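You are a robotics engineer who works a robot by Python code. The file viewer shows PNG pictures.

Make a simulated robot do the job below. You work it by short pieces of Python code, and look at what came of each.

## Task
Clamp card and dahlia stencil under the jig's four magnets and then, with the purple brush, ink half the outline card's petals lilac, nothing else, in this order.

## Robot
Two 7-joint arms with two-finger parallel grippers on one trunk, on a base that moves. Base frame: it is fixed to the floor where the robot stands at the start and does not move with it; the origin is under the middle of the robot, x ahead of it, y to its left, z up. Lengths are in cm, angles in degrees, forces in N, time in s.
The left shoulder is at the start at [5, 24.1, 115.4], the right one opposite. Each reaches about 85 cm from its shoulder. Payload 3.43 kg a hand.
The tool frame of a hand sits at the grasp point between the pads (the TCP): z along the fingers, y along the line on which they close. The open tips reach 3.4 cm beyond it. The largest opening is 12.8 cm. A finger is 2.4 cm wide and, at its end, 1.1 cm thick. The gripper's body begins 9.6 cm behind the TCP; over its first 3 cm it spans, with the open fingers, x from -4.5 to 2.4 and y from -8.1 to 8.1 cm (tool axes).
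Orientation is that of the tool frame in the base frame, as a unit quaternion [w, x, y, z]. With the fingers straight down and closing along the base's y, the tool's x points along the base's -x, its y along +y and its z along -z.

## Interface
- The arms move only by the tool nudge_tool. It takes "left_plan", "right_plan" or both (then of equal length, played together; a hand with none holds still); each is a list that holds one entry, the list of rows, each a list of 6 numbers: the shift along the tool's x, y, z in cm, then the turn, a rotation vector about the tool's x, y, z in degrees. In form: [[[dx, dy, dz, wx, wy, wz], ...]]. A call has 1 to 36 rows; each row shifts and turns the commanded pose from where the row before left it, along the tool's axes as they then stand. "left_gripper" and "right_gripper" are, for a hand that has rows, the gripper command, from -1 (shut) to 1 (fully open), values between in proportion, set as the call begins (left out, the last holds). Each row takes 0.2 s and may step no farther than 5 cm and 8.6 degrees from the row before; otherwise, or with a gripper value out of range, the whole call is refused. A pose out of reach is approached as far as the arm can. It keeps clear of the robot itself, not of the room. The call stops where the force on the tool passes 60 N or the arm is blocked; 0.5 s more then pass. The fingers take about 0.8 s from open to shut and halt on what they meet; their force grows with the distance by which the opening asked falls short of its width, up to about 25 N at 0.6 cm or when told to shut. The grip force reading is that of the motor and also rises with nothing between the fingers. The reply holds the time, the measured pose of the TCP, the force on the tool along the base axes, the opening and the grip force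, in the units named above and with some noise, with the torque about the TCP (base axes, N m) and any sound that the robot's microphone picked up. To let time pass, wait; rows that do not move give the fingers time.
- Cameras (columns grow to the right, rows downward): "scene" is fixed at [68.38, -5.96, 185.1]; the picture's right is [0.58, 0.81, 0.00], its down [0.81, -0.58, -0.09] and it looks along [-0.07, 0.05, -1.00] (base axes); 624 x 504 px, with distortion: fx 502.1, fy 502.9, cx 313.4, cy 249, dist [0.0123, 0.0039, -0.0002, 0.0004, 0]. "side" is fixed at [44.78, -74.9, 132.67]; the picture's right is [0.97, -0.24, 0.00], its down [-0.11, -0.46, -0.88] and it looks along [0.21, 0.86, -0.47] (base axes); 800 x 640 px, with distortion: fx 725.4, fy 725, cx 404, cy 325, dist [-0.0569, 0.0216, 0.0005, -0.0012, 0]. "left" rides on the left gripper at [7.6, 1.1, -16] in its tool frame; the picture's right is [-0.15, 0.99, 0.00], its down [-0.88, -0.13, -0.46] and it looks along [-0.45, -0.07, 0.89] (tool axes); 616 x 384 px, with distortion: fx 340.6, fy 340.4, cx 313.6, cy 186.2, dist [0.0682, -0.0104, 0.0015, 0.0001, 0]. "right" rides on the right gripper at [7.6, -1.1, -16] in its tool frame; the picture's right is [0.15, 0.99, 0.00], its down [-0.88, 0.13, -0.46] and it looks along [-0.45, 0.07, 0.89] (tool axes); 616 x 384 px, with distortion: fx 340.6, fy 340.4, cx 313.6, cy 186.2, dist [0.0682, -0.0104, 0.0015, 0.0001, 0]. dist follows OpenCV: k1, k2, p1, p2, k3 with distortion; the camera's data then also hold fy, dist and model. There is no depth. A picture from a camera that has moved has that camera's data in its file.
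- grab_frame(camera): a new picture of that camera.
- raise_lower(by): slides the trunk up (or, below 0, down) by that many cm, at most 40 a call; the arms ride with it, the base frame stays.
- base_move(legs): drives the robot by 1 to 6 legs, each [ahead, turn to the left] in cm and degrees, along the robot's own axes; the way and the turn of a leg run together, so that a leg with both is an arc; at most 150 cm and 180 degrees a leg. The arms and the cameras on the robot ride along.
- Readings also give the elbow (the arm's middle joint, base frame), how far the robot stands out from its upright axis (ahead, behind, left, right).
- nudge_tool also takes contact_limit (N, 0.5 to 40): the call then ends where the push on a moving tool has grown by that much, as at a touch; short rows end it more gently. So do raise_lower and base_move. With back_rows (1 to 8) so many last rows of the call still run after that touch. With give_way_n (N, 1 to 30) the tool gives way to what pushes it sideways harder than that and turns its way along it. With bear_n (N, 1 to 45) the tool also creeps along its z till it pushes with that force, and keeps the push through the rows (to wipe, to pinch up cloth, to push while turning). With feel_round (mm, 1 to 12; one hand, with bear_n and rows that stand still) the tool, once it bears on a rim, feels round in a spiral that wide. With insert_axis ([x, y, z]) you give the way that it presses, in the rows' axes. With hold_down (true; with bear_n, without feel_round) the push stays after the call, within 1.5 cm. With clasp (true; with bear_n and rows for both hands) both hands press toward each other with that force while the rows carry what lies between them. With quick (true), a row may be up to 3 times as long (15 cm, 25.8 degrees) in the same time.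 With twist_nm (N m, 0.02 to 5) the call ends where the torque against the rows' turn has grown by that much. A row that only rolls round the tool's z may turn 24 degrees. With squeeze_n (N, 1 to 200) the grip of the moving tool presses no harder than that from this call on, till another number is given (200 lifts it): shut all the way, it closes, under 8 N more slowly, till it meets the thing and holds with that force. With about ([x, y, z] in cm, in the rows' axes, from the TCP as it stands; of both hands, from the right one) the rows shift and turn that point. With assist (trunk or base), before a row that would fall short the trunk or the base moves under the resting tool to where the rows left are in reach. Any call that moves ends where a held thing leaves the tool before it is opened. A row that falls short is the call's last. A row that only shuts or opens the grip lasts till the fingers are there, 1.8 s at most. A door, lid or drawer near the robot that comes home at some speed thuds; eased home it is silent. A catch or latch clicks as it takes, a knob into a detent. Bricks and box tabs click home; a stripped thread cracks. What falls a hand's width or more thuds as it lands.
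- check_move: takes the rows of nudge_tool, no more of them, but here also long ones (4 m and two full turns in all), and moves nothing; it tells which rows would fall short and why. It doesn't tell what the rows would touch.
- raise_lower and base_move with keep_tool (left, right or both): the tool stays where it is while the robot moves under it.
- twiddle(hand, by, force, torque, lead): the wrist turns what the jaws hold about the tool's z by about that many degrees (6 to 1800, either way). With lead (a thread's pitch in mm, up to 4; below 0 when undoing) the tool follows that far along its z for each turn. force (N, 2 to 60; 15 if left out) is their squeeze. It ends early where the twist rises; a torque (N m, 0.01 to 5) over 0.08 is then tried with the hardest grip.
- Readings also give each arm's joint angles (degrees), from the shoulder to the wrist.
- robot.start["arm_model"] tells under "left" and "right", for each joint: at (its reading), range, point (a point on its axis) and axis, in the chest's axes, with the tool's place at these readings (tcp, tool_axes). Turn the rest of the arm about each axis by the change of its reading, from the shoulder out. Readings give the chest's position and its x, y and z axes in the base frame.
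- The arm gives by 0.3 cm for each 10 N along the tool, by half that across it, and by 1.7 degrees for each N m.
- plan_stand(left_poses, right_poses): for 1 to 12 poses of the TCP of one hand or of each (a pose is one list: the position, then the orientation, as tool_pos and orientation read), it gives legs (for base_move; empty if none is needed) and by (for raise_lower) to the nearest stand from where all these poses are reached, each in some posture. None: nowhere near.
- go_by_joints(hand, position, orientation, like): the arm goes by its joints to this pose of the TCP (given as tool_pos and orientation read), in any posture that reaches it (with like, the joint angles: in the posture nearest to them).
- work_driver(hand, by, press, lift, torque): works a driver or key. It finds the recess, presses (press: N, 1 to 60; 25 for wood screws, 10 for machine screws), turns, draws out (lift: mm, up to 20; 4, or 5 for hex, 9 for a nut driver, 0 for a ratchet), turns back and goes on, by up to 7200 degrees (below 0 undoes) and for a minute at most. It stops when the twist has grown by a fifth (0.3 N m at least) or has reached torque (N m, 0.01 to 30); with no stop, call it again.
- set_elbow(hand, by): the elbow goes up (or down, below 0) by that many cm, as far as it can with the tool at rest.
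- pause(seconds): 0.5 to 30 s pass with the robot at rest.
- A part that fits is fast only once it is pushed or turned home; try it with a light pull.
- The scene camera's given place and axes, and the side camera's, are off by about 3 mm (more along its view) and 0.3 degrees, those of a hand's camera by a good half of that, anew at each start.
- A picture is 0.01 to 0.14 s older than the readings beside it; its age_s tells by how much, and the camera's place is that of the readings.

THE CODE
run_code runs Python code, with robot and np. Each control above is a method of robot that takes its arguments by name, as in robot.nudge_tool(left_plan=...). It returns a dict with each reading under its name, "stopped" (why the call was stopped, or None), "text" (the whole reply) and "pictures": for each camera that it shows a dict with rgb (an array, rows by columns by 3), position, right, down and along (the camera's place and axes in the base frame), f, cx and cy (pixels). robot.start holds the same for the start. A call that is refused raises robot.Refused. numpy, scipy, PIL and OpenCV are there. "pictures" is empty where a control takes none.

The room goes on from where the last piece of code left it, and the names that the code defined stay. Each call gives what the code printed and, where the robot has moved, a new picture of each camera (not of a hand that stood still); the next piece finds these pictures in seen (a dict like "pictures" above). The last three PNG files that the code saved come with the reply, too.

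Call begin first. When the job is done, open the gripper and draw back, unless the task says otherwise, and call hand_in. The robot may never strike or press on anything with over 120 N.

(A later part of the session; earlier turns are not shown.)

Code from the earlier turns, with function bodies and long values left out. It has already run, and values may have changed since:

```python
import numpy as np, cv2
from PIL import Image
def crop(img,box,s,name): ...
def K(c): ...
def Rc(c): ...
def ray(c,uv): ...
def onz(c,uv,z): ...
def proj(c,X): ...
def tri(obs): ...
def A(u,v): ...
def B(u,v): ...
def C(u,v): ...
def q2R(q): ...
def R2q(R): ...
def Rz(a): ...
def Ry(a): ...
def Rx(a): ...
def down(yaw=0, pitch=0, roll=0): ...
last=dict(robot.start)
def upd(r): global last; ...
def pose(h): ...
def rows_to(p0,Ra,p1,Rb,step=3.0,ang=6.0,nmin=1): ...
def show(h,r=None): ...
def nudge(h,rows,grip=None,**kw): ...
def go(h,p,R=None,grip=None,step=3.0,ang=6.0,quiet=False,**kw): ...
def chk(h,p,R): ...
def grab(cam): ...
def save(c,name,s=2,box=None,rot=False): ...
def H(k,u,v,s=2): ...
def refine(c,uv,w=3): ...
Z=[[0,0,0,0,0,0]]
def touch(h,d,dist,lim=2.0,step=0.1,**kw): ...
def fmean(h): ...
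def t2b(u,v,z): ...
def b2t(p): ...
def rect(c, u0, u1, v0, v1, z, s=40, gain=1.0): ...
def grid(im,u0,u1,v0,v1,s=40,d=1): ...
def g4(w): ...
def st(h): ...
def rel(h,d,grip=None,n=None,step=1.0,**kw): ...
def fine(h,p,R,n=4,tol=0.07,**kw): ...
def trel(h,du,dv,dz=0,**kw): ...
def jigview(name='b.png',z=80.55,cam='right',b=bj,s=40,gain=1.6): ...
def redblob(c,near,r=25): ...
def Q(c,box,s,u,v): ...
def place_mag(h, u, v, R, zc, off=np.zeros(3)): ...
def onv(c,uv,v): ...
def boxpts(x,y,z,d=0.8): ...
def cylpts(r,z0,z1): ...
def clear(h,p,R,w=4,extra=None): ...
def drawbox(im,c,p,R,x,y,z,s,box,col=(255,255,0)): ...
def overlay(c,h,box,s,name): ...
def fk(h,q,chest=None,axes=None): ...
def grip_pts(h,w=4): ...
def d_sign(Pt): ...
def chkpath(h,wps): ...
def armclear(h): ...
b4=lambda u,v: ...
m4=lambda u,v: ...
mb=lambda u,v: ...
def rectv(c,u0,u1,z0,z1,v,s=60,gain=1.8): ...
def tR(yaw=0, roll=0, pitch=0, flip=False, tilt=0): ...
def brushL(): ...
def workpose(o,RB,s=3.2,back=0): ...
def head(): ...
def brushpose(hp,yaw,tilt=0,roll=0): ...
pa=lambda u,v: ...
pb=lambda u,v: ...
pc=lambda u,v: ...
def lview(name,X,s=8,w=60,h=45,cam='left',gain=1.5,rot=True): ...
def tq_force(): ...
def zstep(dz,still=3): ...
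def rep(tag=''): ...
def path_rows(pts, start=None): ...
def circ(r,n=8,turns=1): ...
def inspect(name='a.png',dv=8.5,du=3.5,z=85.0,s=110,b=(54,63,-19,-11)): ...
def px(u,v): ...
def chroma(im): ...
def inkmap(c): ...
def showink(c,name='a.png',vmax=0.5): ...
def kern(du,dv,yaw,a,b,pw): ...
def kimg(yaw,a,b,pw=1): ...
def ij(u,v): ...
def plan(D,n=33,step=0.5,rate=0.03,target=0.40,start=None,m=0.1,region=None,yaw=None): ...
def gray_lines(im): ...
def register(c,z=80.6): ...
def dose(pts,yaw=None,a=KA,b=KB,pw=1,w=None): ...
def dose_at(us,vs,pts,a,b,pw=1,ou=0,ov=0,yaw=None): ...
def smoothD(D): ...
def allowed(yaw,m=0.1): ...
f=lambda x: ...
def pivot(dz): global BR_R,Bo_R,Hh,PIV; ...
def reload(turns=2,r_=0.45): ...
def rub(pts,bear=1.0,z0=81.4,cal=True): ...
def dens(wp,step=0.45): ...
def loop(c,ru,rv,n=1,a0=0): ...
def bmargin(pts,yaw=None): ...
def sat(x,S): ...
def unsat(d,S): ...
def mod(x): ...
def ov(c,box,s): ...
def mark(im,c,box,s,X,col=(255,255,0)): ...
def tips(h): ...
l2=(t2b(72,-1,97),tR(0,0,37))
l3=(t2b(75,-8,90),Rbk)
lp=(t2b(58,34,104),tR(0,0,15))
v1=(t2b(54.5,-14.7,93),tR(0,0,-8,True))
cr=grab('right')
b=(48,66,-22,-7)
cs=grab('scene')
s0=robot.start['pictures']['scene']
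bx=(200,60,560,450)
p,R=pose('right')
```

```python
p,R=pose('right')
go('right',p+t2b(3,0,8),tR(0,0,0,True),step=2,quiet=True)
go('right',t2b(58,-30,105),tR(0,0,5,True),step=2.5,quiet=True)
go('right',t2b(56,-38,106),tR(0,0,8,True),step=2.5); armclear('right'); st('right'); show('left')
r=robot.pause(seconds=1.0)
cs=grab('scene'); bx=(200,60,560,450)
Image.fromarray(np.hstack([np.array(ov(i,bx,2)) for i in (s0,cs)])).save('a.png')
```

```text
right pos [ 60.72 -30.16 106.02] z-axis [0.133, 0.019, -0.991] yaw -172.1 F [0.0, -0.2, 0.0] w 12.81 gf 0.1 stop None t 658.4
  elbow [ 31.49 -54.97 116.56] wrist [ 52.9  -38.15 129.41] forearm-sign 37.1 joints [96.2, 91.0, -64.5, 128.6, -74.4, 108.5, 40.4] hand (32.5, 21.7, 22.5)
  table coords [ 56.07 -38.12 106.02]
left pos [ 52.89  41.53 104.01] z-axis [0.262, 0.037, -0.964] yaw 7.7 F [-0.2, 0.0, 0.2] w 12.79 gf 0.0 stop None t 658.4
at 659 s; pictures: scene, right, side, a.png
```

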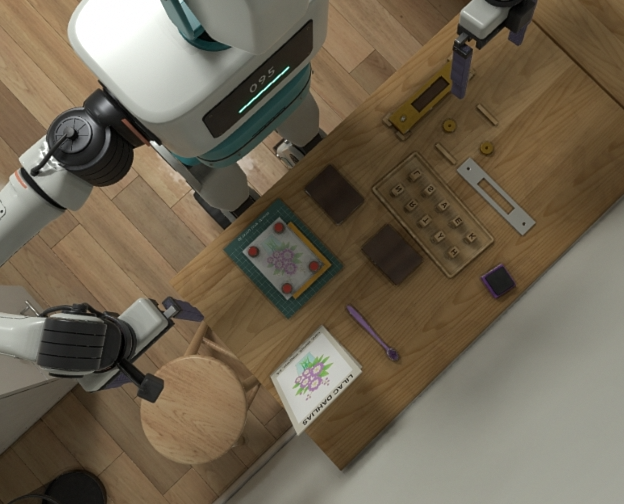

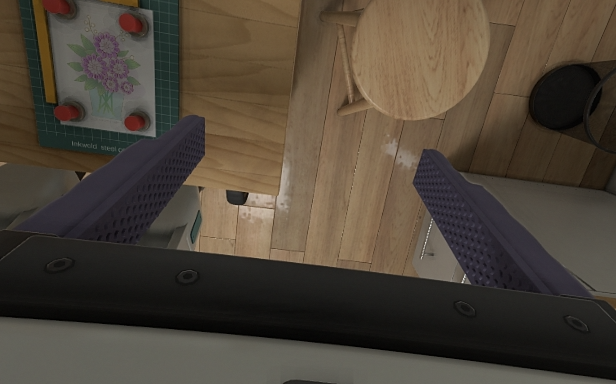

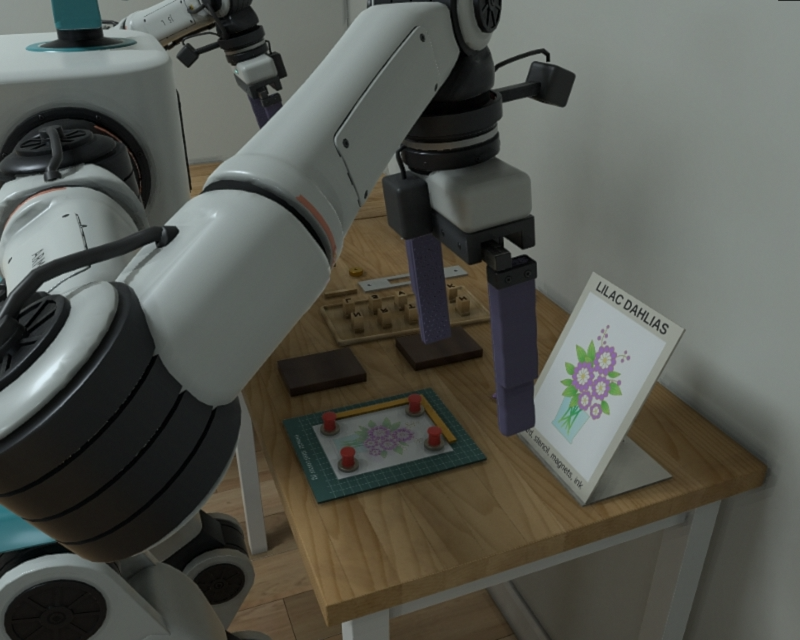

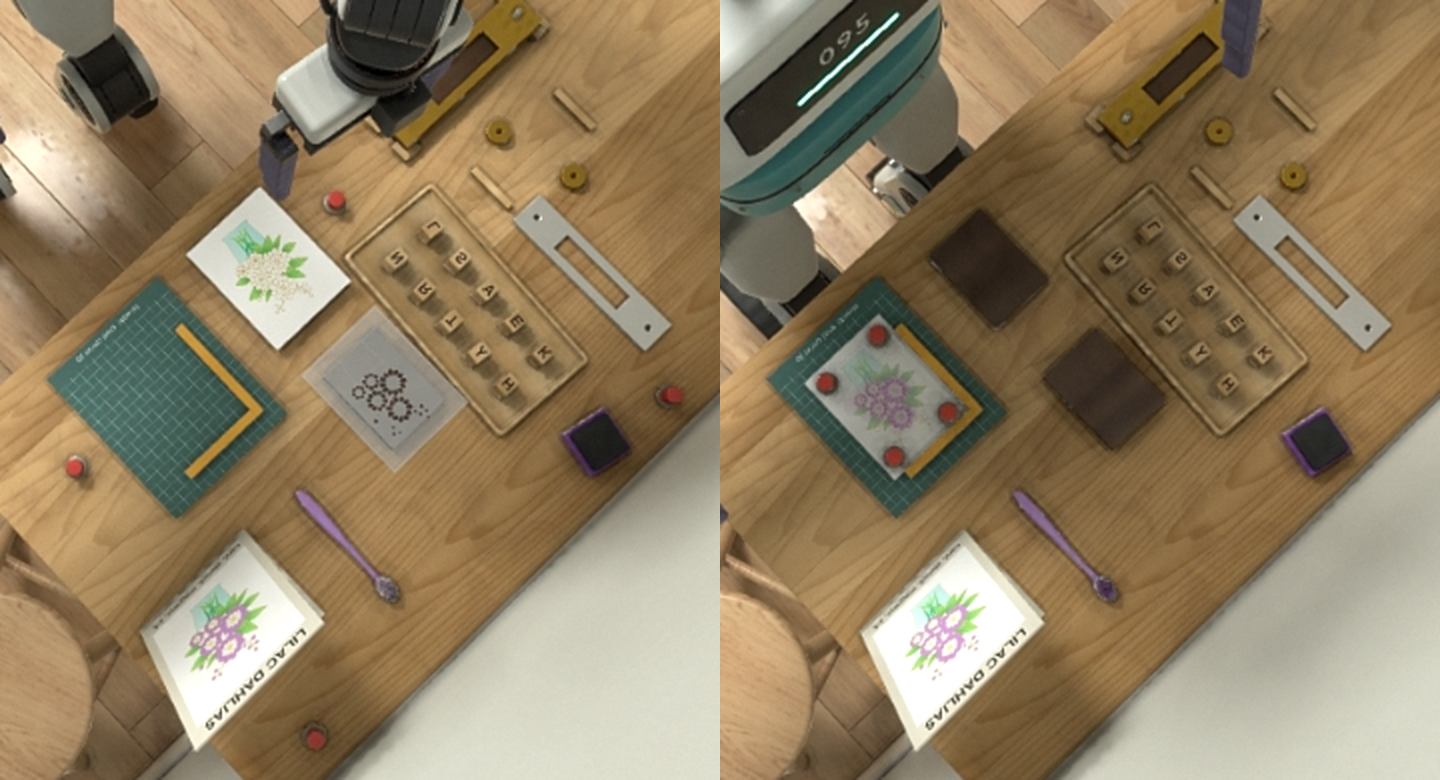

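Request:
hand_in()

```text
Handed in.
```

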